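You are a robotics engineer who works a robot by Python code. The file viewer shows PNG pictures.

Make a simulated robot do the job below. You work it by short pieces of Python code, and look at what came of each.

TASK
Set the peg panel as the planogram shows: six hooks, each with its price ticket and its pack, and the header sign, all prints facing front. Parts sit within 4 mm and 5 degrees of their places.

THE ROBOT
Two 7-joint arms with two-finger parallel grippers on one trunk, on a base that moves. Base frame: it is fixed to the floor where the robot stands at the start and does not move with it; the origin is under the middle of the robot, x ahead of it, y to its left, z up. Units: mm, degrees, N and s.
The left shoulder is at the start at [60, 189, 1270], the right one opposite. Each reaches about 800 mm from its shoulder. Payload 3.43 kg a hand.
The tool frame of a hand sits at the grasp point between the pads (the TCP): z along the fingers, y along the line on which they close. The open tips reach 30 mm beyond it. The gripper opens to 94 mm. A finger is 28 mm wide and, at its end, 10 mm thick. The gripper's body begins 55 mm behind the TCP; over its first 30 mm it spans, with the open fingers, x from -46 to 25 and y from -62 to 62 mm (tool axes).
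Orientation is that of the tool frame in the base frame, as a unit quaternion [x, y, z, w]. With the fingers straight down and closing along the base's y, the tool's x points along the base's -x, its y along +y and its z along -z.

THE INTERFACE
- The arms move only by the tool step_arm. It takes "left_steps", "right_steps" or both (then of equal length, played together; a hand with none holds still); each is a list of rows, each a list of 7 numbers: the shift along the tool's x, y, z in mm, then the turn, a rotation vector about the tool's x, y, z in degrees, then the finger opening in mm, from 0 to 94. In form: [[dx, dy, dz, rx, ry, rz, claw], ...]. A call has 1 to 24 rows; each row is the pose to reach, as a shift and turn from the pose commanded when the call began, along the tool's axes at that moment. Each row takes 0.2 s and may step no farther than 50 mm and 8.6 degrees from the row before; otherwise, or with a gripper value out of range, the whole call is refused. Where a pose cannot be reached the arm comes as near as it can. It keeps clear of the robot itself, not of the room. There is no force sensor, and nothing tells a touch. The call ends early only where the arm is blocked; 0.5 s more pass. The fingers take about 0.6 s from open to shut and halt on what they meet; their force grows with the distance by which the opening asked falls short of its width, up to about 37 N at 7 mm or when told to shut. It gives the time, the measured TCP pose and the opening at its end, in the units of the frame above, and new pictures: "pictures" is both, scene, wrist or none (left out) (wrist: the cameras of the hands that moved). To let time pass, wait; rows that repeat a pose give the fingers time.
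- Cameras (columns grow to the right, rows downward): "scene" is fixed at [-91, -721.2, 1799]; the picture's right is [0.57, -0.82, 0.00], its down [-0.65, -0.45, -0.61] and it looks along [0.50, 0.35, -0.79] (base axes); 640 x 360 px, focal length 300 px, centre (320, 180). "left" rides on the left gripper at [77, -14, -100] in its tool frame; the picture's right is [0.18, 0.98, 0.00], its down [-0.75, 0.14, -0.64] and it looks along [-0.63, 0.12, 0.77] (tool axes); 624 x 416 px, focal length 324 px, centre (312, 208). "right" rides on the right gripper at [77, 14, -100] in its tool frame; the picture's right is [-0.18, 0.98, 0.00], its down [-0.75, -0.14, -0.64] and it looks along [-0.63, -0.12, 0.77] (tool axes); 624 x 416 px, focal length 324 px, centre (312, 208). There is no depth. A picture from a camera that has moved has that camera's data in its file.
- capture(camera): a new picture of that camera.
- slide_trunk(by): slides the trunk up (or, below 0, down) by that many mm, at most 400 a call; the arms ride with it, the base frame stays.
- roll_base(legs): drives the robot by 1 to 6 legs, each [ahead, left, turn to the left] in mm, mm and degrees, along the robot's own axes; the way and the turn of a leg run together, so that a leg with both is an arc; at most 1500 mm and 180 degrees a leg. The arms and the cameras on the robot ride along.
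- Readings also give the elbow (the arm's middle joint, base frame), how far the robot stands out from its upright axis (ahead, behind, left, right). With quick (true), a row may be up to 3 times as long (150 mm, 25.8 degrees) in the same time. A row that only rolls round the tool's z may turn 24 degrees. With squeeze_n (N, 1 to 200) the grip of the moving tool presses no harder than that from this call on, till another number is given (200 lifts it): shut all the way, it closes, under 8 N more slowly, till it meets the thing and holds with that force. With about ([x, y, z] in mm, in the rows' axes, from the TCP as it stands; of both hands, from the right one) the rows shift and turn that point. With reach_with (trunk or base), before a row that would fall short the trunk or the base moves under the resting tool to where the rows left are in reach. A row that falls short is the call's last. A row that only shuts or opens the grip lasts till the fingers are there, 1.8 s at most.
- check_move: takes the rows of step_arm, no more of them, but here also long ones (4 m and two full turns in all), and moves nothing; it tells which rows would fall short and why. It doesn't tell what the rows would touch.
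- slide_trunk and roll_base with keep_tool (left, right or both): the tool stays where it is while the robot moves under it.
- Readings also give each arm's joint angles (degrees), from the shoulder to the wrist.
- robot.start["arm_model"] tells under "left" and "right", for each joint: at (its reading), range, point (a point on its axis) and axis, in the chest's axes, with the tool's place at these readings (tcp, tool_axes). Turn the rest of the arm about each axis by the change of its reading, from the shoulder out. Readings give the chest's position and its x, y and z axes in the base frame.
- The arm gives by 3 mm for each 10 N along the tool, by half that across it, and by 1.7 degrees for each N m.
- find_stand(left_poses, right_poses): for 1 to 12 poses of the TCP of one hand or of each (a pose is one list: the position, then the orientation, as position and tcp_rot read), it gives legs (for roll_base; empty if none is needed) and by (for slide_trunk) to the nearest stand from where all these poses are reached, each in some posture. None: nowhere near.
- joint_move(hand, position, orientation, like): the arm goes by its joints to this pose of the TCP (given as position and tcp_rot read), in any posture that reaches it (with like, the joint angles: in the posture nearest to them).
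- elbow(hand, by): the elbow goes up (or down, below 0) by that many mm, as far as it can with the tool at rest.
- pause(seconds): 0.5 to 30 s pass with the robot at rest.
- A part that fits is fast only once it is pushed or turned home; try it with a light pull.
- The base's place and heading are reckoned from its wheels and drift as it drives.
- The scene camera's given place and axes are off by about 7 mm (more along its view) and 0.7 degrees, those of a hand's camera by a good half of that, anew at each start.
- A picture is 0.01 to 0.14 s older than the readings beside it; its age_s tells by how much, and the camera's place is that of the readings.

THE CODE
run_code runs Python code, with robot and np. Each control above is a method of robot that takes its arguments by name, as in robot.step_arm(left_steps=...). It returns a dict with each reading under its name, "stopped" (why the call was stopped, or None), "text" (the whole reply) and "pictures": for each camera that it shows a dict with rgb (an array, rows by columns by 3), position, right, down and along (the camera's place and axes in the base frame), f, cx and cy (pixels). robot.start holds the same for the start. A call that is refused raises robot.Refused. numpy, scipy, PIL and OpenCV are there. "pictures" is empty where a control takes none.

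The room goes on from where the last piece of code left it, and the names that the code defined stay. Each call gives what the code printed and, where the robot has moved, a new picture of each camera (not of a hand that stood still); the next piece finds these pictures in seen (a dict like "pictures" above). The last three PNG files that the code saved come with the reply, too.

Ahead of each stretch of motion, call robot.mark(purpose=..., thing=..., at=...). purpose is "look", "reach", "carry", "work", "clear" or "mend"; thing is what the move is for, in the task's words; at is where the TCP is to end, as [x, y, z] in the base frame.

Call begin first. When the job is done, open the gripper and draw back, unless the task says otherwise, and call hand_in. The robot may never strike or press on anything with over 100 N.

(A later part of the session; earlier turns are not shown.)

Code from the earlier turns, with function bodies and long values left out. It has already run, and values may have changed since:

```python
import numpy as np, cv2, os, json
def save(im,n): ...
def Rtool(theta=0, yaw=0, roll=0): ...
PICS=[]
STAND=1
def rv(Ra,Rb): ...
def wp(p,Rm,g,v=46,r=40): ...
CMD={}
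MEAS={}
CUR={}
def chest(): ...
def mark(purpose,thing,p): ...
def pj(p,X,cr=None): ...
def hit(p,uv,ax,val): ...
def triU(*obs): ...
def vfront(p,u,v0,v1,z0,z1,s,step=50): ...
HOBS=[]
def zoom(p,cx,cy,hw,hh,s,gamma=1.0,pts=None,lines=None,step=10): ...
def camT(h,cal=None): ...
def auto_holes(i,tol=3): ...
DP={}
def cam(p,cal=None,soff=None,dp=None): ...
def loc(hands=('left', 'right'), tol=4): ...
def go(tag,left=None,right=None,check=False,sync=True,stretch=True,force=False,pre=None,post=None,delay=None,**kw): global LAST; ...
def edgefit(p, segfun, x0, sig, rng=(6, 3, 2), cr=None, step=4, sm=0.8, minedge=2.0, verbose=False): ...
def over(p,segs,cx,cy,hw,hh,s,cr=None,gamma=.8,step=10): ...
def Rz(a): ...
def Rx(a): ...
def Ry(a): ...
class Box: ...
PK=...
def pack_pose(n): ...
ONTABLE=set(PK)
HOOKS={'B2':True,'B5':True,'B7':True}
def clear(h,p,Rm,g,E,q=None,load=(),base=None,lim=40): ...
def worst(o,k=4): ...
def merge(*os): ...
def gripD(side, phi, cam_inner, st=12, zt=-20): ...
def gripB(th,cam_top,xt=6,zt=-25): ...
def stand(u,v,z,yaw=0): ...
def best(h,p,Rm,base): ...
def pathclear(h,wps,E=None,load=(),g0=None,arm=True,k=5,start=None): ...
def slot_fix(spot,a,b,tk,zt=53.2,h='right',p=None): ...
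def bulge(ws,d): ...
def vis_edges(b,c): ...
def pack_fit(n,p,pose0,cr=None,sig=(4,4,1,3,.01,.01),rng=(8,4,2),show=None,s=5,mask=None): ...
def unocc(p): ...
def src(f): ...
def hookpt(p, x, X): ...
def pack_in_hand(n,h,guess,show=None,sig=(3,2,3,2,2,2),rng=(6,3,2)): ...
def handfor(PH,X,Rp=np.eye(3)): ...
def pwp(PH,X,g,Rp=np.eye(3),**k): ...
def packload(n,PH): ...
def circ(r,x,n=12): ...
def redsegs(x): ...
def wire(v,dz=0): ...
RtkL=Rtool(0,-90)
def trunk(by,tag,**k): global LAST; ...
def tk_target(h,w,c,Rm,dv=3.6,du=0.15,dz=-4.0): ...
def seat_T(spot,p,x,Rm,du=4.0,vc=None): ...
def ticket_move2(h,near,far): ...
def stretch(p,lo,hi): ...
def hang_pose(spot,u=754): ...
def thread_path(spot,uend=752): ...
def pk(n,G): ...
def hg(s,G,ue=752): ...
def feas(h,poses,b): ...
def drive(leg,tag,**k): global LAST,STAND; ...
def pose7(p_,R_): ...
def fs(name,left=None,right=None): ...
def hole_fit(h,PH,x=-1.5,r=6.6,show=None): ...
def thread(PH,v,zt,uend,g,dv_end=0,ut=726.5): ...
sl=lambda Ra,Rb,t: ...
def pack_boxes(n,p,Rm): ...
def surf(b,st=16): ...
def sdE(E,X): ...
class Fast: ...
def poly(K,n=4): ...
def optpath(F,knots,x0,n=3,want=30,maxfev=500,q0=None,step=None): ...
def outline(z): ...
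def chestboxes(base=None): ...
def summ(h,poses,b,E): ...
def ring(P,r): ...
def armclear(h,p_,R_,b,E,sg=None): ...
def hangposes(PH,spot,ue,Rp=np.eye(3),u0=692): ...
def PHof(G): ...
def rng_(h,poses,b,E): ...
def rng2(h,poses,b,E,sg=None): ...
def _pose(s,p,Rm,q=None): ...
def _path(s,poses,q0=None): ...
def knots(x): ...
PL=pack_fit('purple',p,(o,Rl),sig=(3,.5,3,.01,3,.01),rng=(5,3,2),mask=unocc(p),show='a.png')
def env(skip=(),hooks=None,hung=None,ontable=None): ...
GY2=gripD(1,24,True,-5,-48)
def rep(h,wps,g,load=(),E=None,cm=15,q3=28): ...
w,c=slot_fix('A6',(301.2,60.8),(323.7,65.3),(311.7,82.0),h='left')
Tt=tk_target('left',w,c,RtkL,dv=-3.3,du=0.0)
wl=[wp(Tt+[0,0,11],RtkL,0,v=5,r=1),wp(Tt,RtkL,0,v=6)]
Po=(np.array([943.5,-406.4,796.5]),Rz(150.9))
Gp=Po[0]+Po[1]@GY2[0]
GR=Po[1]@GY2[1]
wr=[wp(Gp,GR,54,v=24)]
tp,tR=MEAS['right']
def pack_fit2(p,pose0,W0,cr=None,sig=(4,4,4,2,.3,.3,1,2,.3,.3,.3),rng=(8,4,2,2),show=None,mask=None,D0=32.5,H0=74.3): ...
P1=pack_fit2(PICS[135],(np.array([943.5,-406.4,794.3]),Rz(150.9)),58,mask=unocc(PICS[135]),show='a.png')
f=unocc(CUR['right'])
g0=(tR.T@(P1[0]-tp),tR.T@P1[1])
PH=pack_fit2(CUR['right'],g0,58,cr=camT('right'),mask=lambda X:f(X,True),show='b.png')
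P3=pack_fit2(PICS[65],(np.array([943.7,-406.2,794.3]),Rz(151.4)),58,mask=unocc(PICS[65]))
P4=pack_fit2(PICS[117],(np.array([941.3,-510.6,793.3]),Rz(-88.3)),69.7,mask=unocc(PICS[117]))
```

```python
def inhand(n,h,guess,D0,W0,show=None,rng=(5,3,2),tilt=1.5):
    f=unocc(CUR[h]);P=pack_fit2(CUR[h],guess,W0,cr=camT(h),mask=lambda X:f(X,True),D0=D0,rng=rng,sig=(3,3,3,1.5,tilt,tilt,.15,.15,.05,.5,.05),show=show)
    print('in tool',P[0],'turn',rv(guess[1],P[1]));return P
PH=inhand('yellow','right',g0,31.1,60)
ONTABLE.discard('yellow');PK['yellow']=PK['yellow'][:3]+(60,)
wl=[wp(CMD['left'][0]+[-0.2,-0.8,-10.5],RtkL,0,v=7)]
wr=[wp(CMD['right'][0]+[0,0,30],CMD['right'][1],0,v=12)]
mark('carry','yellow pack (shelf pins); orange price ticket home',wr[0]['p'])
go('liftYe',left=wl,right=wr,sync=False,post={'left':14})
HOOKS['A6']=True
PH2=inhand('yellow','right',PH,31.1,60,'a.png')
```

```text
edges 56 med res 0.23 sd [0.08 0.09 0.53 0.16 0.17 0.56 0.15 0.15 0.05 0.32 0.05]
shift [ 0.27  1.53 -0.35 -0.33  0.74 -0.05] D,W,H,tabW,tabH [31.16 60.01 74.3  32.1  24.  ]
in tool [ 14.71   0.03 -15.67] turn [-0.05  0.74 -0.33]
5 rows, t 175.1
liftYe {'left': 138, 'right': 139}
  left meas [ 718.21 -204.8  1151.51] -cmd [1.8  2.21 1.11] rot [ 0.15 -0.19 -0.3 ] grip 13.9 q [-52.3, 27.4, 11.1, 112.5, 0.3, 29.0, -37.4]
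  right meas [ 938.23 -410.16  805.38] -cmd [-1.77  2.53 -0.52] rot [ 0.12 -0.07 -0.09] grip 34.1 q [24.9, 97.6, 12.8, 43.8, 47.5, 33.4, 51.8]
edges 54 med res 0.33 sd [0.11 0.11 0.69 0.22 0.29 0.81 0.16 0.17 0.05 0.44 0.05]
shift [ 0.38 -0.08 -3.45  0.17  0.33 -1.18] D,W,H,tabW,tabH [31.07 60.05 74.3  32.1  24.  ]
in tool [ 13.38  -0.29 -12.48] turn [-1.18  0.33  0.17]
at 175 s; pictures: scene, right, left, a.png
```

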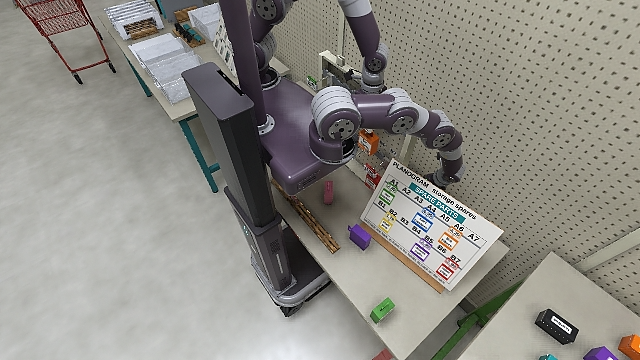

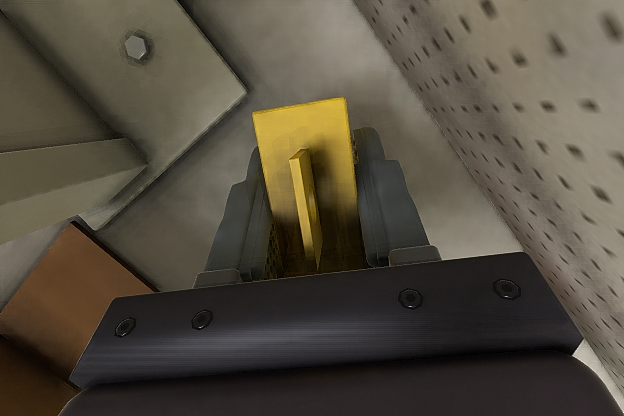

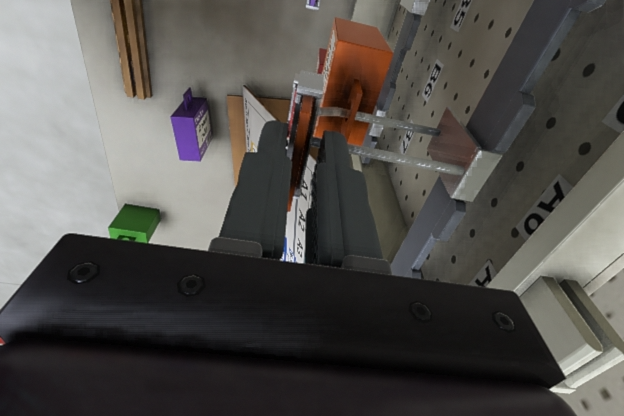

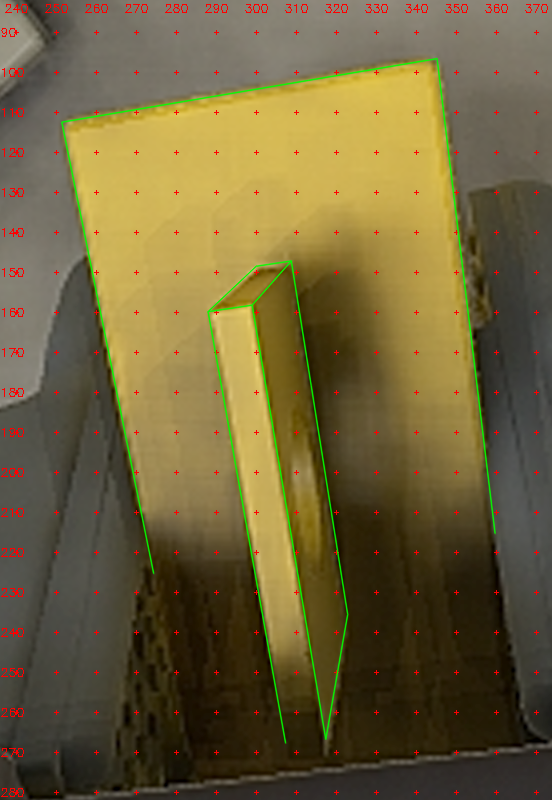

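```python
save(zoom(PICS[134],530,260,94,80,7,.8),'a.png')
save(zoom(PICS[138],555,290,69,80,7,.8),'b.png')
save(zoom(PICS[100],520,260,100,80,7,.8),'c.png')
for i in (134,136,138,100,102,104): print(i,cam(PICS[i])[0],DP.get(i))
```

```text
134 [ 707.14 -133.12 1276.29] [-0.74 -0.39  0.01 -0.07  0.04 -0.05]
136 [ 706.73 -130.02 1261.34] [ 0.41  0.34  0.06  0.07 -0.05  0.01]
138 [ 707.98 -129.95 1250.97] None
100 [ 700.93  169.66 1277.16] [ 0.04 -0.6   0.76 -0.08  0.03  0.02]
102 [ 706.83  168.63 1260.59] [ 0.95  0.27 -0.36 -0.06  0.02  0.03]
104 [ 706.41  167.69 1251.68] None
at 175 s; pictures: a.png, b.png, c.png
```

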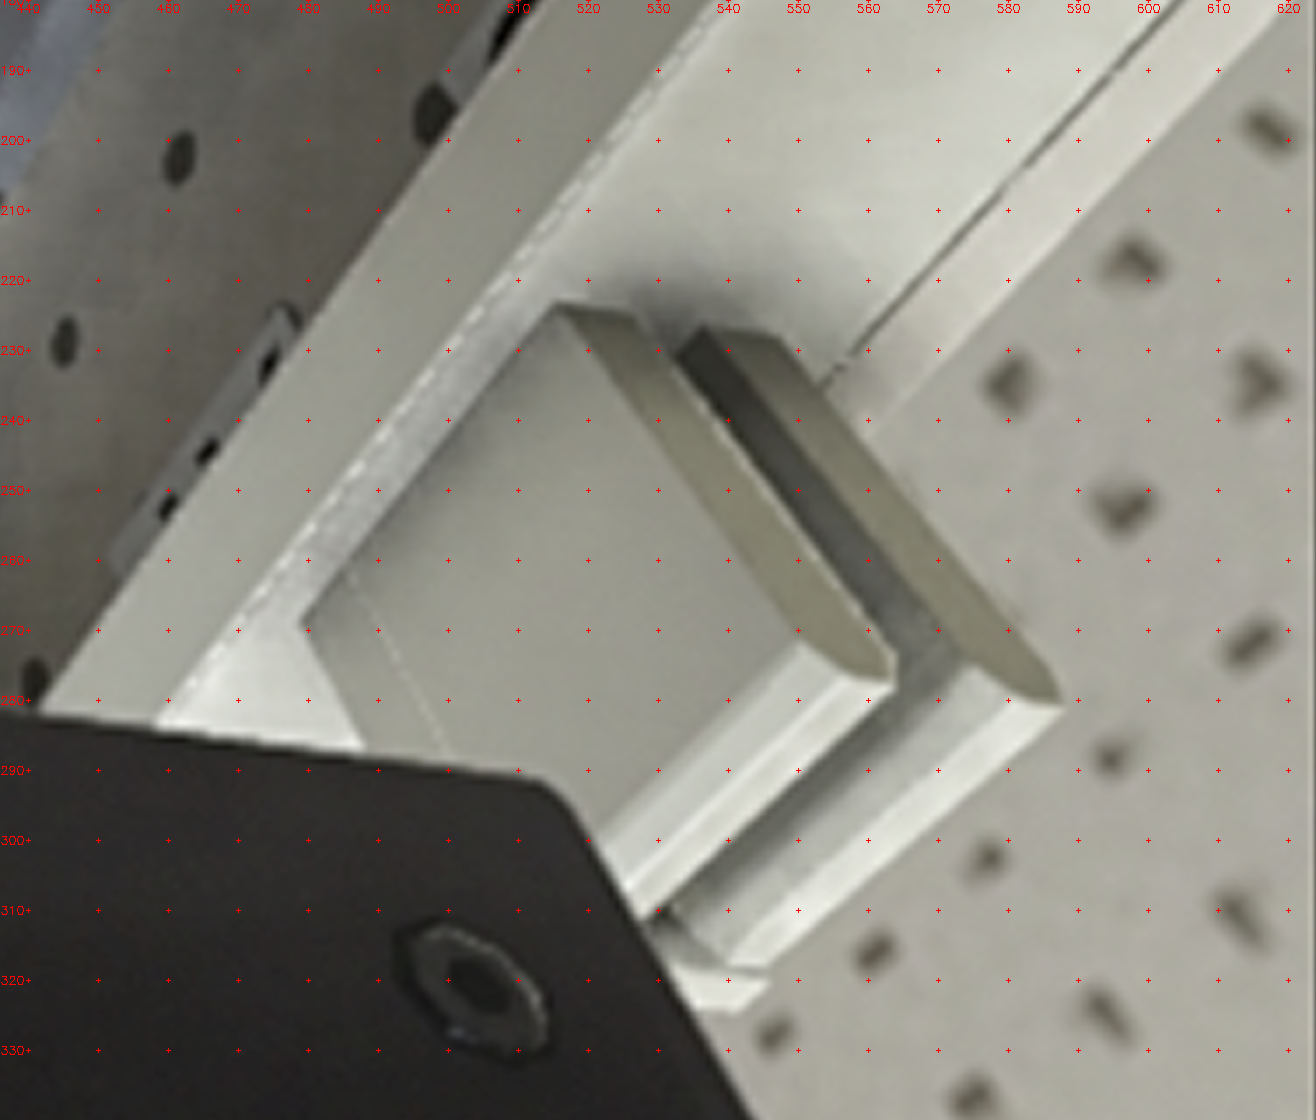

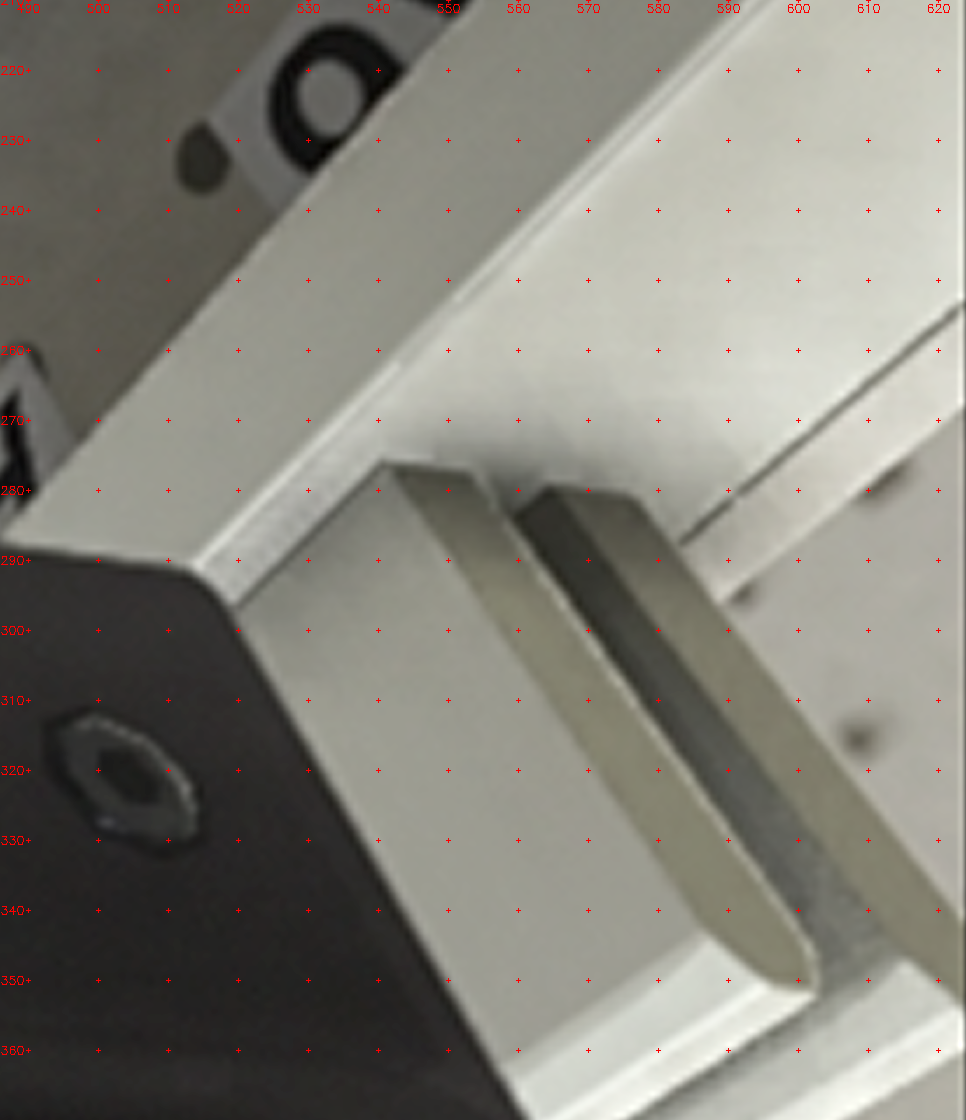

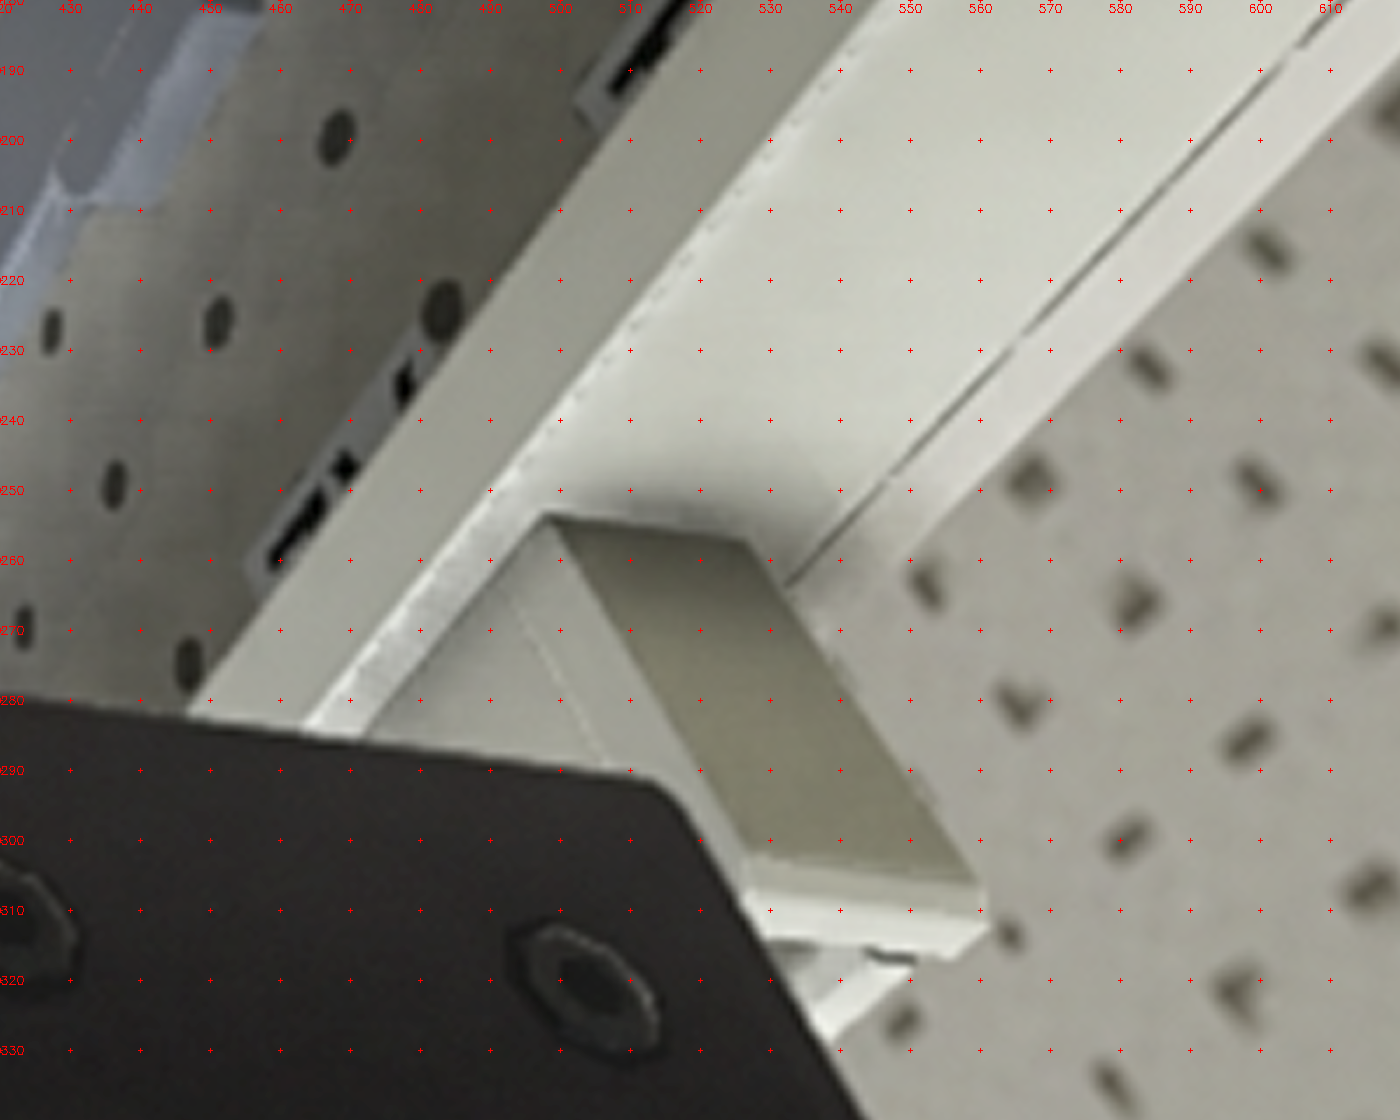

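```python
for i in (104,):
    HOBS[:]=[o for o in HOBS if o[0]!=i];auto_holes(i,4)
loc(('left',),5)
for a,b in (((515.3,223.2),(540.6,276.0)),((526.7,225.0),(553.2,277.6)),((536.3,226.6),(564.4,279.2)),((547.2,228.2),(576.6,281.0)),((550.3,271.7),(586.4,343.2)),((564,277.7),(603,351.8)),((573,274.3),(615,346.3))):
    print(triU((PICS[134],np.array(a)),(PICS[138],np.array(b))))
for z in (1168,1171,1174):
    print(z,[np.round(hit(PICS[134],q,2,z)[:2],1) for q in ((515.3,223.2),(526.7,225.0),(536.3,226.6),(547.2,228.2),(484.6,262),(478.8,269.3))],[np.round(hit(PICS[100],q,2,z)[:2],1) for q in ((498.4,253.3),(526.6,257.3),(491,262))])
save(zoom(PICS[104],545,310,79,80,7,.8),'c.png')
save(np.vstack([vfront(PICS[i],756,200,540,715,825,4,step=10) for i in (64,84)]),'a.png')
save(zoom(PICS[112],385,30,35,35,12,.8),'b.png')
```

```text
holes 104 47 48
holes 138 20 34
  left loc [ 717.88 -204.76 1150.59] -cmd [1.47 2.25 0.19] rot [ 0.17 -0.1  -0.27] dp [-0.21 -0.08 -0.8   0.09  0.02 -0.03]
(array([ 814.79, -210.47, 1169.57]), [[-0.1, 0.0], [0.1, -0.0]])
(array([ 821.04, -210.91, 1168.98]), [[-0.1, 0.1], [0.1, -0.1]])
(array([ 825.71, -210.74, 1169.19]), [[0.0, -0.0], [-0.0, 0.0]])
(array([ 830.99, -210.59, 1169.33]), [[-0.0, 0.0], [0.0, -0.0]])
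(array([ 815.21, -210.81, 1196.62]), [[-0.1, 0.0], [0.1, -0.0]])
(array([ 818.83, -210.29, 1199.35]), [[-0.1, 0.1], [0.1, -0.1]])
(array([ 822.99, -208.96, 1197.91]), [[0.7, -0.4], [-0.6, 0.4]])
1168 [array([ 816.4, -211.6]), array([ 822.1, -211.6]), array([ 827. , -211.6]), array([ 832.5, -211.6]), array([ 816.6, -238.3]), array([ 816.7, -244. ])] [array([815.9,  70.2]), array([831.5,  70.2]), array([815.8,  63.6])]
1171 [array([ 813.4, -209.4]), array([ 818.9, -209.4]), array([ 823.7, -209.4]), array([ 829.1, -209.4]), array([ 813.6, -235.4]), array([ 813.6, -241. ])] [array([812.7,  72.9]), array([827.9,  72.9]), array([812.6,  66.5])]
1174 [array([ 810.3, -207.2]), array([ 815.7, -207.2]), array([ 820.4, -207.3]), array([ 825.6, -207.2]), array([ 810.6, -232.5]), array([ 810.6, -237.9])] [array([809.5,  75.7]), array([824.3,  75.7]), array([809.4,  69.4])]
at 175 s; pictures: c.png, a.png, b.png
```

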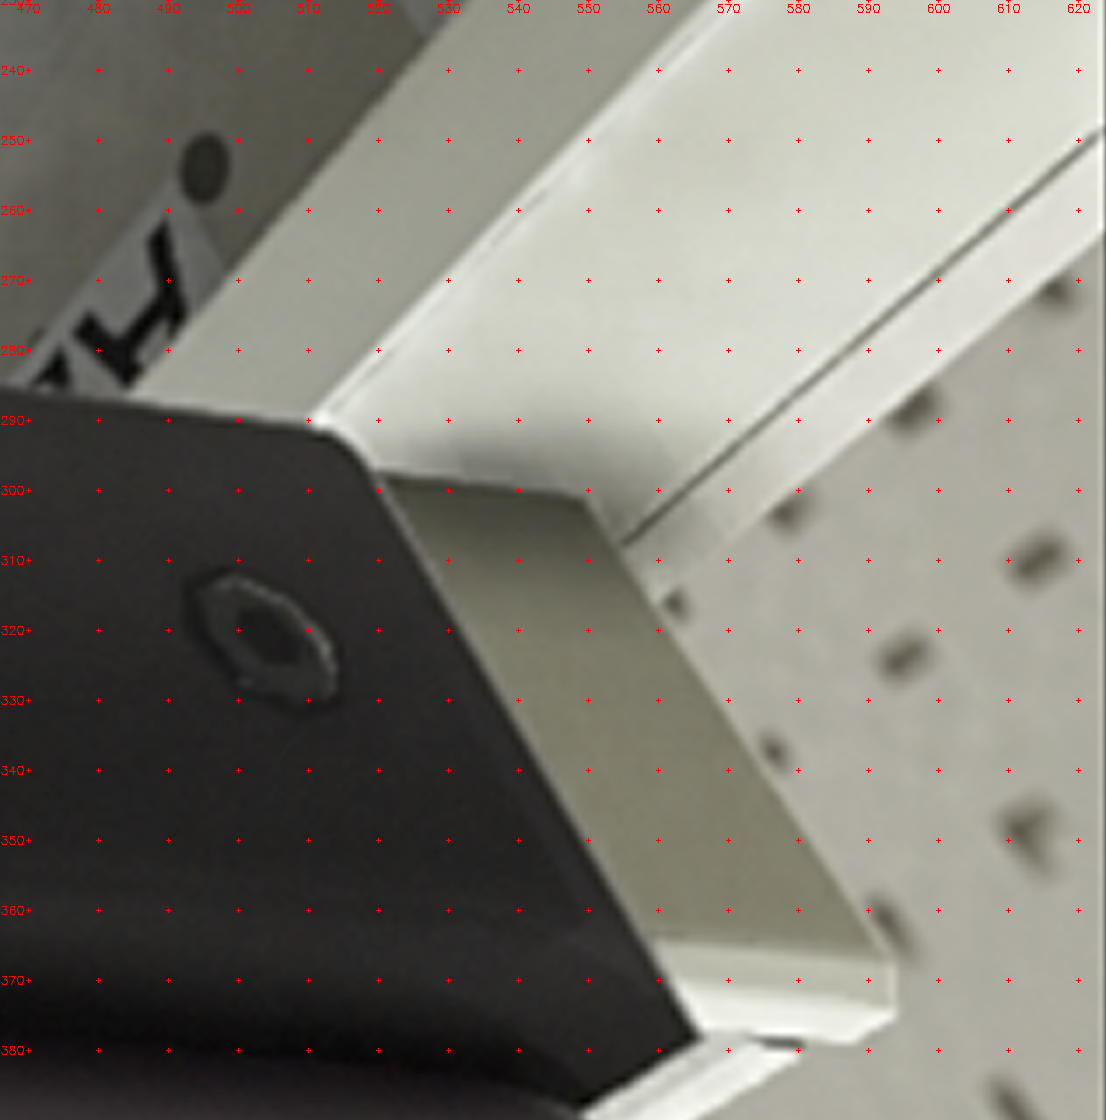

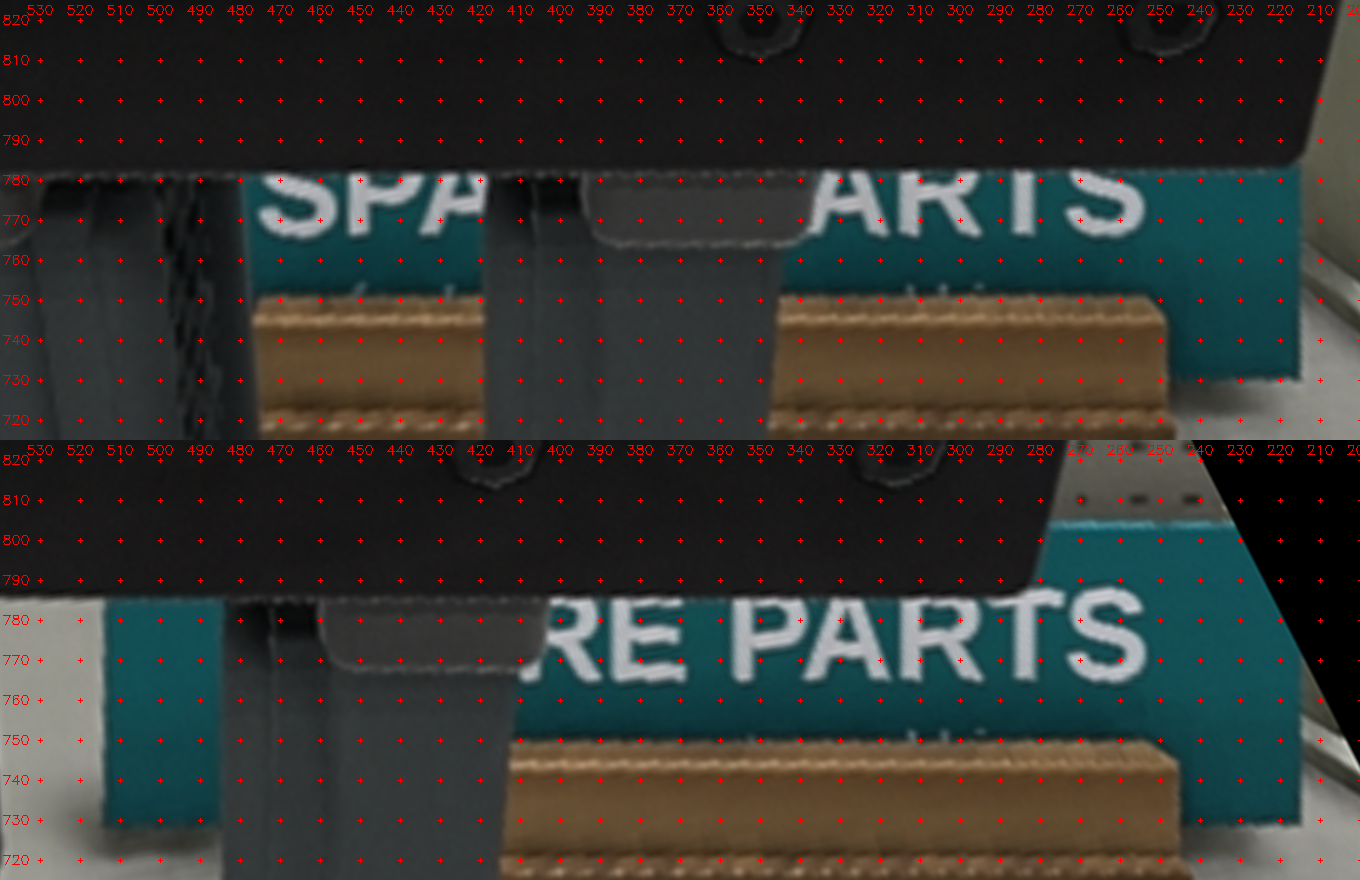

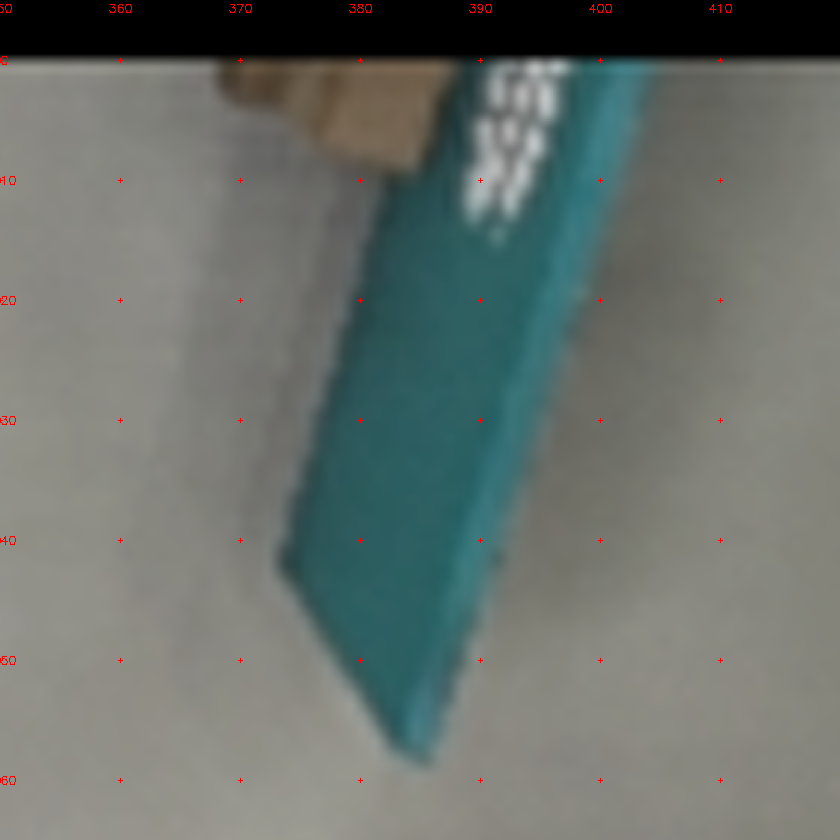

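```python
PD=16.65;TW=16
PK['green']=(443,-640.5,89.7,69.5);PK['blue']=(613.6,12.8,-28.9,84.4);PK['purple']=PK['purple'][:3]+(79.5,)
GF=gripB(63,False,3,-20)
def at(P,G,d=0,dz=0): R_=P[1]@G[1];return (P[0]+P[1]@G[0]-d*R_[:,2]+[0,0,dz],R_)
def spot(u,v,yaw): return (np.array([u,v,794.3]),Rz(yaw))
def rng3(h,poses,b,E,g=60):
    F_=Fast(h,g,(),[Box('x',(0,0,-10),(1,1,-9))],base=b,cm=0);r=[]
    for p_,R_ in poses:
        o=[x for x in armclear(h,p_,R_,b,E) if x[0]>2 and -10<x[4][2]<60]
        if not o: return '        .         '
        r.append((max(x[0] for x in o),np.median([x[1] for x in o]),min(np.median([x[2] for x in o]),F_.pose(p_,R_)[1:].min())))
    r=np.array(r).min(0);return '(m%2d e%3d c%3d)   '%tuple(r)
Gpu=(np.array([0,-8,-45.])-30*np.array([0,-.7071,-.7071]),gripD(1,45,True)[1])
Gpu2=(Gpu[0],gripD(1,45,False)[1])
GYh=(-PH[1].T@PH[0],PH[1].T)
def signG(lean,flip=False):
    R_=Rx(-lean)@Rtool(0,90 if flip else -90);return R_
SG=lambda c,lean,flip=False:(np.array(c,float)-30*signG(lean,flip)[:,2],signG(lean,flip))
T2={'yeDown':('right',[at(spot(556,-555,0),GYh)]),'yeFront':('right',[at(spot(556,-555,0),GF,d) for d in (0,50)]),'yeHangR':('right',hangposes(PHof(GF),'B2',752)),
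'puLyR':('right',[at(PL,Gpu,d) for d in (0,80)]),'puLyR2':('right',[at(PL,Gpu2,d) for d in (0,80)]),'puLyL':('left',[at(PL,Gpu,d) for d in (0,80)]),'puFront':('right',[at(spot(566,-440,8),GF,d) for d in (0,50)]),'puHangR':('right',hangposes(PHof(GF),'B5',752)),
'grFront':('right',[at(pack_pose('green'),GF,0,dz) for dz in (0,70)]),'grHangR':('right',hangposes(PHof(GF),'A1',752)),
'blFront':('left',[at(pack_pose('blue'),GF,d) for d in (0,50)]),'blHangL':('left',hangposes(PHof(GF),'A4',752)),
'sgPick0':('left',[SG((757,364,780),0)]),'sgPut0':('left',[SG((822.5,-86,z),0) for z in (1220,1258)]),'sgPick35':('left',[SG((757,364,775),35)]),'sgPut35':('left',[SG((822.5,-86,z),35) for z in (1215,1253)])}
E_=env(skip=('green','blue','purple'))
for ub,vb in ((200,-120),(240,-120),(200,-40),(240,-40),(330,60),(400,30)):
    print('---',ub,vb)
    for k,(h,ps) in T2.items():
        if ub>300 and k[:2]!='sg': continue
        print('%-9s'%k,' '.join(rng3(h,ps,stand(ub,vb,z),E_) for z in (1120,1190,1260,1330,1410)))
```

```text
--- 200 -120
yeDown    (m34 e154 c 99)    (m33 e154 c 99)    (m33 e154 c 99)    (m34 e154 c 99)    (m34 e154 c 99)   
yeFront   (m49 e121 c 99)    (m49 e121 c 99)    (m49 e121 c 99)    (m47 e121 c 99)    (m10 e121 c 99)   
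yeHangR   (m62 e106 c 90)    (m60 e106 c 77)    (m56 e106 c 67)    (m25 e106 c 65)            .         
puLyR     (m51 e 86 c 99)    (m59 e 86 c 99)    (m63 e 86 c 99)    (m55 e 86 c 99)    (m29 e 87 c 99)   
puLyR2    (m10 e 86 c 99)    (m10 e 86 c 99)    (m10 e 86 c 99)    (m10 e 86 c 99)    (m10 e 87 c 99)   
puLyL     (m62 e 86 c 99)    (m69 e 86 c 99)    (m54 e 86 c 99)    (m25 e 86 c 99)            .         
puFront   (m40 e119 c 91)    (m40 e119 c 99)    (m43 e119 c 99)    (m45 e119 c 99)    (m25 e119 c 99)   
puHangR   (m50 e 93 c 99)    (m48 e 93 c 99)    (m48 e 93 c 99)    (m49 e 93 c 99)    (m33 e 93 c 99)   
grFront           .                  .                  .                  .                  .         
grHangR   (m60 e122 c 99)    (m63 e122 c 99)    (m63 e122 c 95)    (m62 e122 c 73)    (m49 e122 c 56)   
blFront   (m31 e 88 c 29)    (m31 e 88 c 79)    (m34 e 88 c 99)    (m39 e 88 c 99)    (m26 e 88 c 99)   
blHangL   (m24 e122 c 99)    (m32 e122 c 99)    (m42 e122 c 99)    (m49 e122 c 99)    (m47 e123 c 99)   
sgPick0           .                  .                  .                  .                  .         
sgPut0            .                  .                  .                  .                  .         
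sgPick35          .                  .                  .                  .                  .         
sgPut35           .                  .                  .          (m19 e159 c 99)    (m21 e159 c 99)   
--- 240 -120
yeDown    (m32 e154 c 99)    (m30 e154 c 99)    (m30 e154 c 99)    (m32 e154 c 99)    (m33 e154 c 99)   
yeFront   (m40 e121 c 99)    (m40 e121 c 99)    (m40 e121 c 99)    (m40 e121 c 99)    (m16 e121 c 99)   
yeHangR   (m60 e106 c 58)    (m58 e106 c 49)    (m57 e106 c 43)    (m40 e106 c 39)            .         
puLyR     (m47 e 70 c 99)    (m60 e 66 c 99)    (m64 e 72 c 99)    (m59 e 86 c 99)    (m35 e 87 c 99)   
puLyR2    (m12 e 70 c 99)    (m17 e 66 c 99)    (m18 e 72 c 99)    (m12 e 86 c 99)    (m10 e 87 c 99)   
puLyL     (m58 e 86 c 99)    (m70 e 86 c 92)    (m59 e 86 c 90)    (m38 e 86 c 93)            .         
puFront   (m42 e119 c 91)    (m43 e119 c 99)    (m45 e119 c 99)    (m45 e119 c 99)    (m26 e119 c 99)   
puHangR   (m47 e 92 c 62)    (m43 e 93 c 77)    (m43 e 93 c 96)    (m46 e 93 c 99)    (m39 e 93 c 99)   
grFront           .                  .                  .                  .                  .         
grHangR   (m55 e122 c 99)    (m60 e122 c 74)    (m60 e122 c 60)    (m59 e122 c 48)    (m58 e122 c 30)   
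blFront   (m26 e 66 c  7)    (m27 e 75 c 63)    (m31 e 88 c 99)    (m38 e 88 c 99)    (m27 e 88 c 99)   
blHangL   (m19 e122 c 99)    (m27 e122 c 74)    (m38 e122 c 62)    (m44 e122 c 62)    (m42 e123 c 88)   
sgPick0   (m 5 e130 c 99)    (m 6 e130 c 99)            .                  .                  .         
sgPut0            .                  .                  .                  .                  .         
sgPick35          .                  .                  .                  .                  .         
sgPut35           .          (m19 e159 c 99)    (m19 e159 c 99)    (m21 e159 c 99)    (m24 e159 c 99)   
--- 200 -40
yeDown    (m43 e154 c 99)    (m37 e154 c 99)    (m37 e154 c 99)    (m37 e154 c 99)    (m28 e154 c 99)   
yeFront   (m47 e121 c 99)    (m47 e121 c 99)    (m47 e121 c 99)    (m38 e121 c 99)            .         
yeHangR   (m58 e106 c 99)    (m58 e106 c 99)    (m56 e106 c 96)    (m50 e106 c 88)            .         
puLyR     (m48 e 86 c 99)    (m61 e 83 c 99)    (m68 e 86 c 99)    (m55 e 86 c 99)    (m30 e 87 c 99)   
puLyR2    (m 9 e 86 c 99)    (m11 e 83 c 99)    (m 9 e 86 c 99)    (m10 e 86 c 99)    (m10 e 87 c 99)   
puLyL     (m69 e 86 c 99)    (m55 e 86 c 99)            .                  .                  .         
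puFront   (m49 e119 c 99)    (m49 e119 c 99)    (m50 e119 c 99)    (m48 e119 c 99)    (m11 e119 c 99)   
puHangR   (m44 e 93 c 99)    (m40 e 93 c 99)    (m40 e 93 c 99)    (m44 e 93 c 99)    (m39 e 93 c 99)   
grFront           .                  .                  .                  .                  .         
grHangR   (m46 e122 c 99)    (m52 e122 c 99)    (m60 e122 c 99)    (m61 e122 c 92)    (m59 e122 c 79)   
blFront   (m18 e 88 c 23)    (m19 e 88 c 75)    (m23 e 88 c 99)    (m30 e 88 c 99)    (m26 e 89 c 99)   
blHangL   (m33 e122 c 99)    (m40 e122 c 99)    (m49 e122 c 99)    (m56 e122 c 99)    (m55 e123 c 99)   
sgPick0   (m 6 e157 c 99)    (m 7 e157 c 99)            .                  .                  .         
sgPut0            .                  .                  .                  .                  .         
sgPick35          .                  .                  .                  .                  .         
sgPut35           .                  .                  .          (m19 e159 c 99)    (m21 e159 c 99)   
--- 240 -40
yeDown    (m37 e154 c 99)    (m36 e154 c 99)    (m36 e154 c 99)    (m36 e154 c 99)    (m37 e154 c 99)   
yeFront   (m40 e121 c 99)    (m40 e121 c 99)    (m40 e121 c 99)    (m40 e121 c 99)            .         
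yeHangR   (m55 e106 c 62)    (m54 e106 c 68)    (m54 e106 c 67)    (m53 e106 c 61)    (m22 e107 c 87)   
puLyR     (m44 e 64 c 99)    (m55 e 62 c 99)    (m66 e 66 c 99)    (m59 e 77 c 99)    (m35 e 87 c 99)   
puLyR2    (m15 e 64 c 99)    (m20 e 62 c 99)    (m18 e 66 c 99)    (m12 e 77 c 99)    (m10 e 87 c 99)   
puLyL     (m67 e 86 c 87)    (m61 e 86 c 73)    (m43 e 86 c 68)            .                  .         
puFront   (m43 e119 c 99)    (m43 e119 c 99)    (m43 e119 c 99)    (m43 e119 c 99)    (m16 e119 c 99)   
puHangR   (m37 e 81 c 62)    (m33 e 72 c 77)    (m33 e 74 c 99)    (m37 e 86 c 99)    (m41 e 93 c 99)   
grFront           .                  .                  .                  .                  .         
grHangR   (m42 e122 c 99)    (m49 e122 c 74)    (m57 e122 c 62)    (m59 e122 c 60)    (m57 e122 c 50)   
blFront   (m 8 e 55 c -2)    (m10 e 66 c 52)    (m15 e 84 c 99)    (m23 e 88 c 99)    (m27 e 89 c 99)   
blHangL   (m29 e122 c 99)    (m35 e122 c 74)    (m45 e122 c 62)    (m53 e122 c 62)    (m51 e123 c 75)   
sgPick0   (m16 e157 c 99)    (m19 e157 c 99)    (m18 e157 c 99)            .                  .         
sgPut0            .                  .                  .                  .                  .         
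sgPick35          .                  .                  .                  .                  .         
sgPut35           .          (m18 e159 c 99)    (m19 e159 c 99)    (m21 e159 c 99)    (m25 e159 c 99)   
--- 330 60
sgPick0   (m40 e157 c 99)    (m45 e157 c 99)    (m48 e157 c 99)    (m47 e157 c 99)    (m41 e157 c 99)   
sgPut0            .                  .                  .                  .                  .         
sgPick35  (m21 e121 c 99)    (m23 e121 c 99)    (m22 e121 c 99)    (m19 e121 c 99)            .         
sgPut35   (m15 e159 c 99)    (m17 e159 c 99)    (m20 e159 c 99)    (m26 e159 c 99)    (m34 e159 c 99)   
--- 400 30
sgPick0   (m44 e153 c 99)    (m51 e156 c 99)    (m56 e157 c 99)    (m56 e157 c 99)    (m53 e155 c 99)   
sgPut0            .                  .                  .                  .                  .         
sgPick35  (m19 e120 c 99)    (m21 e120 c 99)    (m21 e121 c 99)    (m18 e121 c 99)            .         
sgPut35   (m16 e159 c 99)    (m19 e159 c 99)    (m24 e159 c 99)    (m32 e159 c 99)    (m44 e159 c 99)
at 175 s; pictures: none, as the robot has not moved
```

```python
for ub,vb in ((200,-200),(240,-180),(240,-220)):
    print('---',ub,vb)
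    for k,(h,ps) in T2.items():
        if k[:2]=='sg': continue
        print('%-9s'%k,' '.join(rng3(h,ps,stand(ub,vb,z),E_) for z in (1120,1190,1260,1330)))
for th in (55,58):
    G=gripB(th,False,3,-20);print(th,[rng3('right',[at(pack_pose('green'),G,0,dz) for dz in (0,70)],stand(220,-190,z),E_) for z in (1190,1230,1260)])
    print(worst(merge(*[clear('right',a_,b_,70,env(skip=('A1lowwire',))) for a_,b_ in hangposes(PHof(G),'A1',750)]),3))
```

```text
--- 200 -200
yeDown    (m31 e154 c 99)    (m31 e154 c 99)    (m30 e154 c 99)    (m31 e154 c 99)   
yeFront   (m39 e121 c 91)    (m39 e121 c 99)    (m42 e121 c 99)    (m44 e121 c 99)   
yeHangR   (m62 e106 c 78)    (m49 e106 c 55)            .                  .         
puLyR     (m41 e 86 c 99)    (m45 e 86 c 99)    (m47 e 86 c 99)    (m45 e 87 c 99)   
puLyR2    (m 8 e 86 c 99)    (m10 e 86 c 99)    (m11 e 86 c 99)    (m10 e 87 c 99)   
puLyL     (m55 e 86 c 99)    (m67 e 86 c 99)    (m64 e 86 c 99)    (m45 e 86 c 99)   
puFront   (m24 e119 c 19)    (m25 e119 c 74)    (m29 e119 c 99)    (m36 e119 c 99)   
puHangR   (m57 e 93 c 99)    (m56 e 93 c 99)    (m55 e 93 c 99)    (m52 e 93 c 96)   
grFront   (m 4 e127 c 99)    (m 4 e127 c 99)            .                  .         
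grHangR   (m52 e122 c 99)    (m50 e122 c 99)    (m42 e122 c 83)            .         
blFront   (m43 e 88 c 84)    (m43 e 88 c 99)    (m45 e 88 c 99)    (m46 e 88 c 99)   
blHangL   (m18 e122 c 99)    (m27 e122 c 99)    (m38 e122 c 99)    (m42 e122 c 99)   
--- 240 -180
yeDown    (m30 e154 c 99)    (m28 e154 c 99)    (m27 e154 c 99)    (m29 e154 c 99)   
yeFront   (m40 e121 c 99)    (m40 e121 c 99)    (m40 e121 c 99)    (m40 e121 c 99)   
yeHangR   (m60 e106 c 52)    (m59 e106 c 36)    (m48 e106 c 28)            .         
puLyR     (m43 e 85 c 99)    (m49 e 82 c 99)    (m53 e 86 c 99)    (m53 e 86 c 99)   
puLyR2    (m12 e 85 c 99)    (m14 e 82 c 99)    (m13 e 86 c 99)    (m12 e 86 c 99)   
puLyL     (m51 e 86 c 99)    (m64 e 86 c 99)    (m66 e 86 c 99)    (m48 e 86 c 99)   
puFront   (m31 e119 c 35)    (m32 e119 c 85)    (m36 e119 c 99)    (m41 e119 c 99)   
puHangR   (m52 e 92 c 62)    (m51 e 93 c 73)    (m51 e 93 c 79)    (m51 e 93 c 75)   
grFront           .                  .                  .                  .         
grHangR   (m58 e122 c 99)    (m59 e122 c 84)    (m59 e122 c 57)    (m53 e122 c 34)   
blFront   (m38 e 88 c 54)    (m39 e 88 c 97)    (m41 e 88 c 99)    (m44 e 88 c 99)   
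blHangL   (m14 e122 c 99)    (m23 e122 c 74)    (m33 e122 c 62)    (m36 e123 c 62)   
--- 240 -220
yeDown    (m29 e154 c 99)    (m28 e154 c 99)    (m29 e154 c 99)    (m29 e154 c 99)   
yeFront   (m38 e121 c 72)    (m39 e121 c 99)    (m41 e121 c 99)    (m41 e121 c 99)   
yeHangR   (m59 e106 c 46)    (m51 e106 c 24)            .                  .         
puLyR     (m37 e 86 c 99)    (m41 e 86 c 99)    (m44 e 86 c 99)    (m42 e 86 c 99)   
puLyR2    (m10 e 86 c 99)    (m12 e 86 c 99)    (m13 e 86 c 99)    (m12 e 87 c 99)   
puLyL     (m48 e 86 c 99)    (m61 e 86 c 99)    (m67 e 86 c 99)    (m52 e 86 c 99)   
puFront   (m18 e119 c  5)    (m21 e119 c 68)    (m26 e119 c 99)    (m33 e119 c 99)   
puHangR   (m55 e 92 c 62)    (m54 e 93 c 68)    (m54 e 93 c 67)    (m53 e 93 c 61)   
grFront           .                  .                  .                  .         
grHangR   (m53 e122 c 99)    (m51 e122 c 93)    (m44 e122 c 54)            .         
blFront   (m44 e 87 c 91)    (m45 e 88 c 99)    (m46 e 88 c 99)    (m47 e 88 c 99)   
blHangL   (m11 e122 c 99)    (m20 e122 c 74)    (m30 e122 c 62)    (m32 e123 c 62)   
55 ['        .         ', '        .         ', '        .         ']
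[('bump', 'A1holder', 0.7), ('bump', 'A1ticket', 3.2), ('block', 'A1holder', 13.6)]
58 ['        .         ', '        .         ', '        .         ']
[('bump', 'A1holder', 5.2), ('bump', 'A1ticket', 7.7), ('block', 'A1holder', 17.1)]
at 175 s; pictures: none, as the robot has not moved
```

```python
for ub,vb in ((160,-230),(180,-260),(200,-300),(240,-340)):
    print('---',ub,vb)
    for k in ('yeDown','puLyR','puLyL','grFront','blFront','blHangL','puFront','puHangR'):
        h,ps=T2[k];print('%-9s'%k,' '.join(rng3(h,ps,stand(ub,vb,z),E_) for z in (1190,1260,1330)))
for ln in (22,28):
    T2['sgPick%d'%ln]=('left',[SG((757,364,z),ln) for z in (775,850)]);T2['sgPut%d'%ln]=('left',[SG((822.5,-86,z),ln) for z in (1215,1253)])
for ub,vb in ((245,20),(245,70),(245,120)):
    print('---',ub,vb)
    for k in ('yeFront','yeHangR','puFront','puHangR','grHangR','sgPick22','sgPut22','sgPick28','sgPut28','sgPick35','sgPut35'):
        h,ps=T2[k];print('%-9s'%k,' '.join(rng3(h,ps,stand(ub,vb,z),E_) for z in (1190,1260,1330,1400)))
```

```text
--- 160 -230
yeDown    (m31 e154 c 99)    (m31 e154 c 99)    (m31 e154 c 99)   
puLyR     (m38 e 86 c 99)    (m38 e 86 c 99)    (m36 e 86 c 99)   
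puLyL     (m70 e 86 c 99)    (m62 e 86 c 99)    (m42 e 86 c 99)   
grFront   (m 9 e127 c 99)            .                  .         
blFront   (m48 e 88 c 99)    (m49 e 88 c 99)    (m47 e 88 c 99)   
blHangL   (m31 e122 c 99)    (m41 e122 c 99)    (m48 e122 c 99)   
puFront   (m18 e119 c 60)    (m23 e119 c 99)    (m29 e119 c 99)   
puHangR   (m61 e 93 c 99)    (m59 e 93 c 99)    (m39 e 93 c 99)   
--- 180 -260
yeDown    (m30 e154 c 99)    (m30 e154 c 99)    (m30 e154 c 99)   
puLyR     (m33 e 86 c 99)    (m33 e 86 c 99)    (m31 e 86 c 99)   
puLyL     (m66 e 86 c 99)    (m66 e 86 c 99)    (m48 e 86 c 99)   
grFront   (m 8 e127 c 99)    (m 8 e127 c 99)            .         
blFront   (m49 e 88 c 99)    (m50 e 88 c 99)    (m47 e 88 c 99)   
blHangL   (m29 e122 c 99)    (m39 e122 c 99)    (m43 e122 c 99)   
puFront   (m 9 e119 c 42)    (m14 e119 c 91)    (m22 e119 c 99)   
puHangR   (m60 e 93 c 99)    (m59 e 93 c 94)    (m38 e 93 c 86)   
--- 200 -300
yeDown    (m30 e154 c 99)    (m30 e154 c 99)    (m30 e154 c 99)   
puLyR     (m26 e 86 c 99)    (m26 e 86 c 99)    (m24 e 87 c 99)   
puLyL     (m62 e 86 c 99)    (m68 e 86 c 99)    (m53 e 86 c 99)   
grFront   (m 9 e127 c 99)    (m 8 e127 c 99)            .         
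blFront   (m51 e 88 c 99)    (m51 e 88 c 99)    (m46 e 88 c 99)   
blHangL   (m25 e122 c 99)    (m37 e122 c 99)    (m39 e122 c 99)   
puFront           .          (m 7 e119 c 71)    (m16 e119 c 99)   
puHangR   (m60 e 93 c 77)    (m56 e 93 c 67)    (m25 e 93 c 65)   
--- 240 -340
yeDown    (m34 e154 c 99)    (m38 e154 c 99)    (m33 e154 c 99)   
puLyR     (m19 e 86 c 92)    (m19 e 86 c 82)    (m17 e 86 c 76)   
puLyL     (m55 e 75 c 99)    (m64 e 74 c 99)    (m57 e 80 c 99)   
grFront   (m 8 e127 c 99)    (m 7 e127 c 99)    (m 6 e127 c 99)   
blFront   (m52 e 88 c 99)    (m52 e 88 c 99)    (m45 e 88 c 99)   
blHangL   (m20 e122 c 78)    (m31 e122 c 66)    (m33 e122 c 67)   
puFront   (m14 e119 c-22)    (m20 e119 c 26)    (m28 e119 c 73)   
puHangR   (m59 e 93 c 40)    (m53 e 93 c 32)            .         
--- 245 20
yeFront   (m39 e121 c 99)    (m39 e121 c 99)            .                  .         
yeHangR   (m48 e106 c 70)    (m48 e106 c 80)    (m49 e106 c 79)    (m40 e107 c 91)   
puFront   (m41 e119 c 99)    (m41 e119 c 99)    (m41 e119 c 99)            .         
puHangR   (m27 e 59 c 73)    (m27 e 62 c 99)    (m32 e 74 c 99)    (m39 e 93 c 99)   
grHangR   (m39 e122 c 69)    (m49 e122 c 57)    (m55 e122 c 57)    (m54 e122 c 63)   
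sgPick22  (m 8 e146 c 99)    (m 7 e146 c 99)            .                  .         
sgPut22           .                  .          (m 5 e176 c 99)    (m 6 e176 c 99)   
sgPick28  (m11 e136 c 99)            .                  .                  .         
sgPut28           .          (m10 e174 c 99)    (m12 e174 c 99)    (m14 e174 c 99)   
sgPick35  (m14 e121 c 99)            .                  .                  .         
sgPut35           .          (m18 e159 c 99)    (m21 e159 c 99)    (m24 e159 c 99)   
--- 245 70
yeFront   (m39 e121 c 99)    (m37 e121 c 99)            .                  .         
yeHangR   (m42 e 92 c 73)    (m42 e 93 c 94)    (m45 e104 c 99)    (m44 e107 c 99)   
puFront   (m41 e119 c 99)    (m41 e119 c 99)    (m34 e119 c 99)            .         
puHangR   (m27 e 60 c 73)    (m28 e 62 c 99)    (m32 e 75 c 99)    (m39 e 93 c 99)   
grHangR   (m34 e122 c 69)    (m44 e122 c 57)    (m51 e122 c 57)    (m49 e123 c 73)   
sgPick22  (m12 e146 c 99)    (m12 e146 c 99)            .                  .         
sgPut22           .                  .                  .          (m 5 e176 c 99)   
sgPick28  (m15 e136 c 99)    (m15 e136 c 99)            .                  .         
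sgPut28           .                  .          (m10 e174 c 99)    (m12 e174 c 99)   
sgPick35  (m19 e121 c 99)    (m17 e121 c 99)            .                  .         
sgPut35           .          (m16 e159 c 99)    (m19 e159 c 99)    (m22 e159 c 99)   
--- 245 120
yeFront   (m39 e121 c 99)            .                  .                  .         
yeHangR   (m35 e 74 c 73)    (m35 e 76 c 99)    (m39 e 88 c 99)    (m42 e107 c 99)   
puFront   (m40 e119 c 99)    (m40 e119 c 99)            .                  .         
puHangR   (m31 e 67 c 79)    (m32 e 69 c 99)    (m36 e 81 c 99)    (m41 e 93 c 99)   
grHangR   (m28 e122 c 69)    (m38 e122 c 57)    (m45 e123 c 57)    (m43 e123 c 79)   
sgPick22  (m16 e146 c 99)    (m17 e146 c 99)    (m13 e146 c 99)            .         
sgPut22           .                  .                  .                  .         
sgPick28  (m20 e136 c 99)    (m20 e136 c 99)            .                  .         
sgPut28           .                  .                  .                  .         
sgPick35  (m24 e121 c 99)    (m23 e121 c 99)            .                  .         
sgPut35           .                  .          (m16 e159 c 99)    (m19 e159 c 99)
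at 175 s; pictures: none, as the robot has not moved
```

```python
PHY=PH
tp,tR=MEAS['right'];Py=(tp+tR@PH[0],tR@PH[1]);print(Py[0])
wr=[pwp(PH,Py[0]+[-5,-15,110],0,Py[1],v=30),pwp(PH,[905,-440,1105],0,Rz(185),v=36)]
tl=CMD['left'][0]
wl=[wp(MEAS['left'][0]+[0,0,50],RtkL,14,v=25,r=16),wp([700,-20,1205],Rtool(0,-70),50),wp([690,120,1205],Rtool(0,-50),70)]
rep('right',wr,35,load=packload('yellow',PH),E=env(skip=('table',)))
pathclear('left',wl,env(),k=5)
go('x',left=wl,right=wr,check=True)
d=np.array([-268,-136,0.]);c0,Rc=chest()
for h,w_,ld in (('left',wl[-1],()),('right',wr[-1],packload('yellow',PH))):
    q=best(h,w_['p'],w_['R'],chest())[0]
    print(h,q,worst(merge(*[clear(h,w_['p']+d*t,w_['R'],w_['g']+35,env(),q=q,base=(c0+d*t,Rc),lim=80,load=ld) for t in np.linspace(0,1,16)]),5))
sc=robot.capture(camera='scene')['pictures']['scene'];sc.update(cam='scene',stand=STAND,id=-1)
bx=[(170-240,-240-275),(170+235,-240-275),(170+235,-240+275),(170-240,-240+275)]
save(over(sc,[((*bx[i],0),(*bx[(i+1)%4],0)) for i in range(4)],320,260,200,100,3,step=200),'a.png')
```

```text
[ 941.62 -404.06  825.67]
[ 938 -412  817] [('postR', 44), ('wall', 45)] [25, 93, 20, 41, 47, 34, 52]
[ 936 -415  844] [('wall', 46), ('plano', 61)] [26, 84, 28, 42, 47, 34, 52]
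[ 935 -419  872] [('wall', 47), ('postR', 68)] [26, 78, 28, 50, 48, 33, 50]
[ 933 -423  901] [('wall', 49), ('plano', 63)] [27, 72, 28, 56, 48, 33, 49]
[ 930 -427  932] [('wall', 54), ('plano', 66)] [28, 67, 28, 60, 45, 35, 48]
[ 925 -431  962] [('wall', 61), ('plano', 69)] [28, 62, 28, 63, 40, 39, 47]
[ 921 -435  991] [('wall', 69), ('postR', 78)] [29, 58, 28, 64, 35, 43, 46]
[ 916 -439 1020] [('wall', 77), ('postR', 79)] [29, 54, 28, 65, 31, 47, 45]
[ 911 -442 1049] [('postR', 77), ('wall', 81)] [29, 50, 28, 65, 27, 52, 43]
[ 907 -446 1075] [('postR', 77), ('wall', 81)] [29, 51, 20, 71, 24, 55, 40]
[ 905 -447 1085] [('postR', 77), ('wall', 81)] [29, 57, 4, 82, 24, 55, 38]
left clearance [('tip', 'A6ticket', 2.1), ('tip', 'A6holder', 7.0), ('finger', 'A6ticket', 9.5), ('tip', 'A6upwire', 12.5), ('finger', 'A6holder', 24.0)] end q [ 11.  -3.  12. 146.  -0.  24. -61.]
x 11 rows: every row is in reach
left [11, -10, 24, 140, 0, 27, -61] [('tip', 'A1ticket', 46.1), ('tip', 'postL', 54.5), ('finger', 'postL', 55.4), ('tip', 'beam', 55.5), ('finger', 'beam', 56.5)]
right [29, 63, -8, 89, 24, 54, 38] [('yellow', 'plano', 39.4), ('tip', 'plano', 60.0), ('finger', 'plano', 75.6), ('yellow', 'postR', 77.3), ('camera', 'postR', 77.7)]
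at 175 s; pictures: scene, a.png
```

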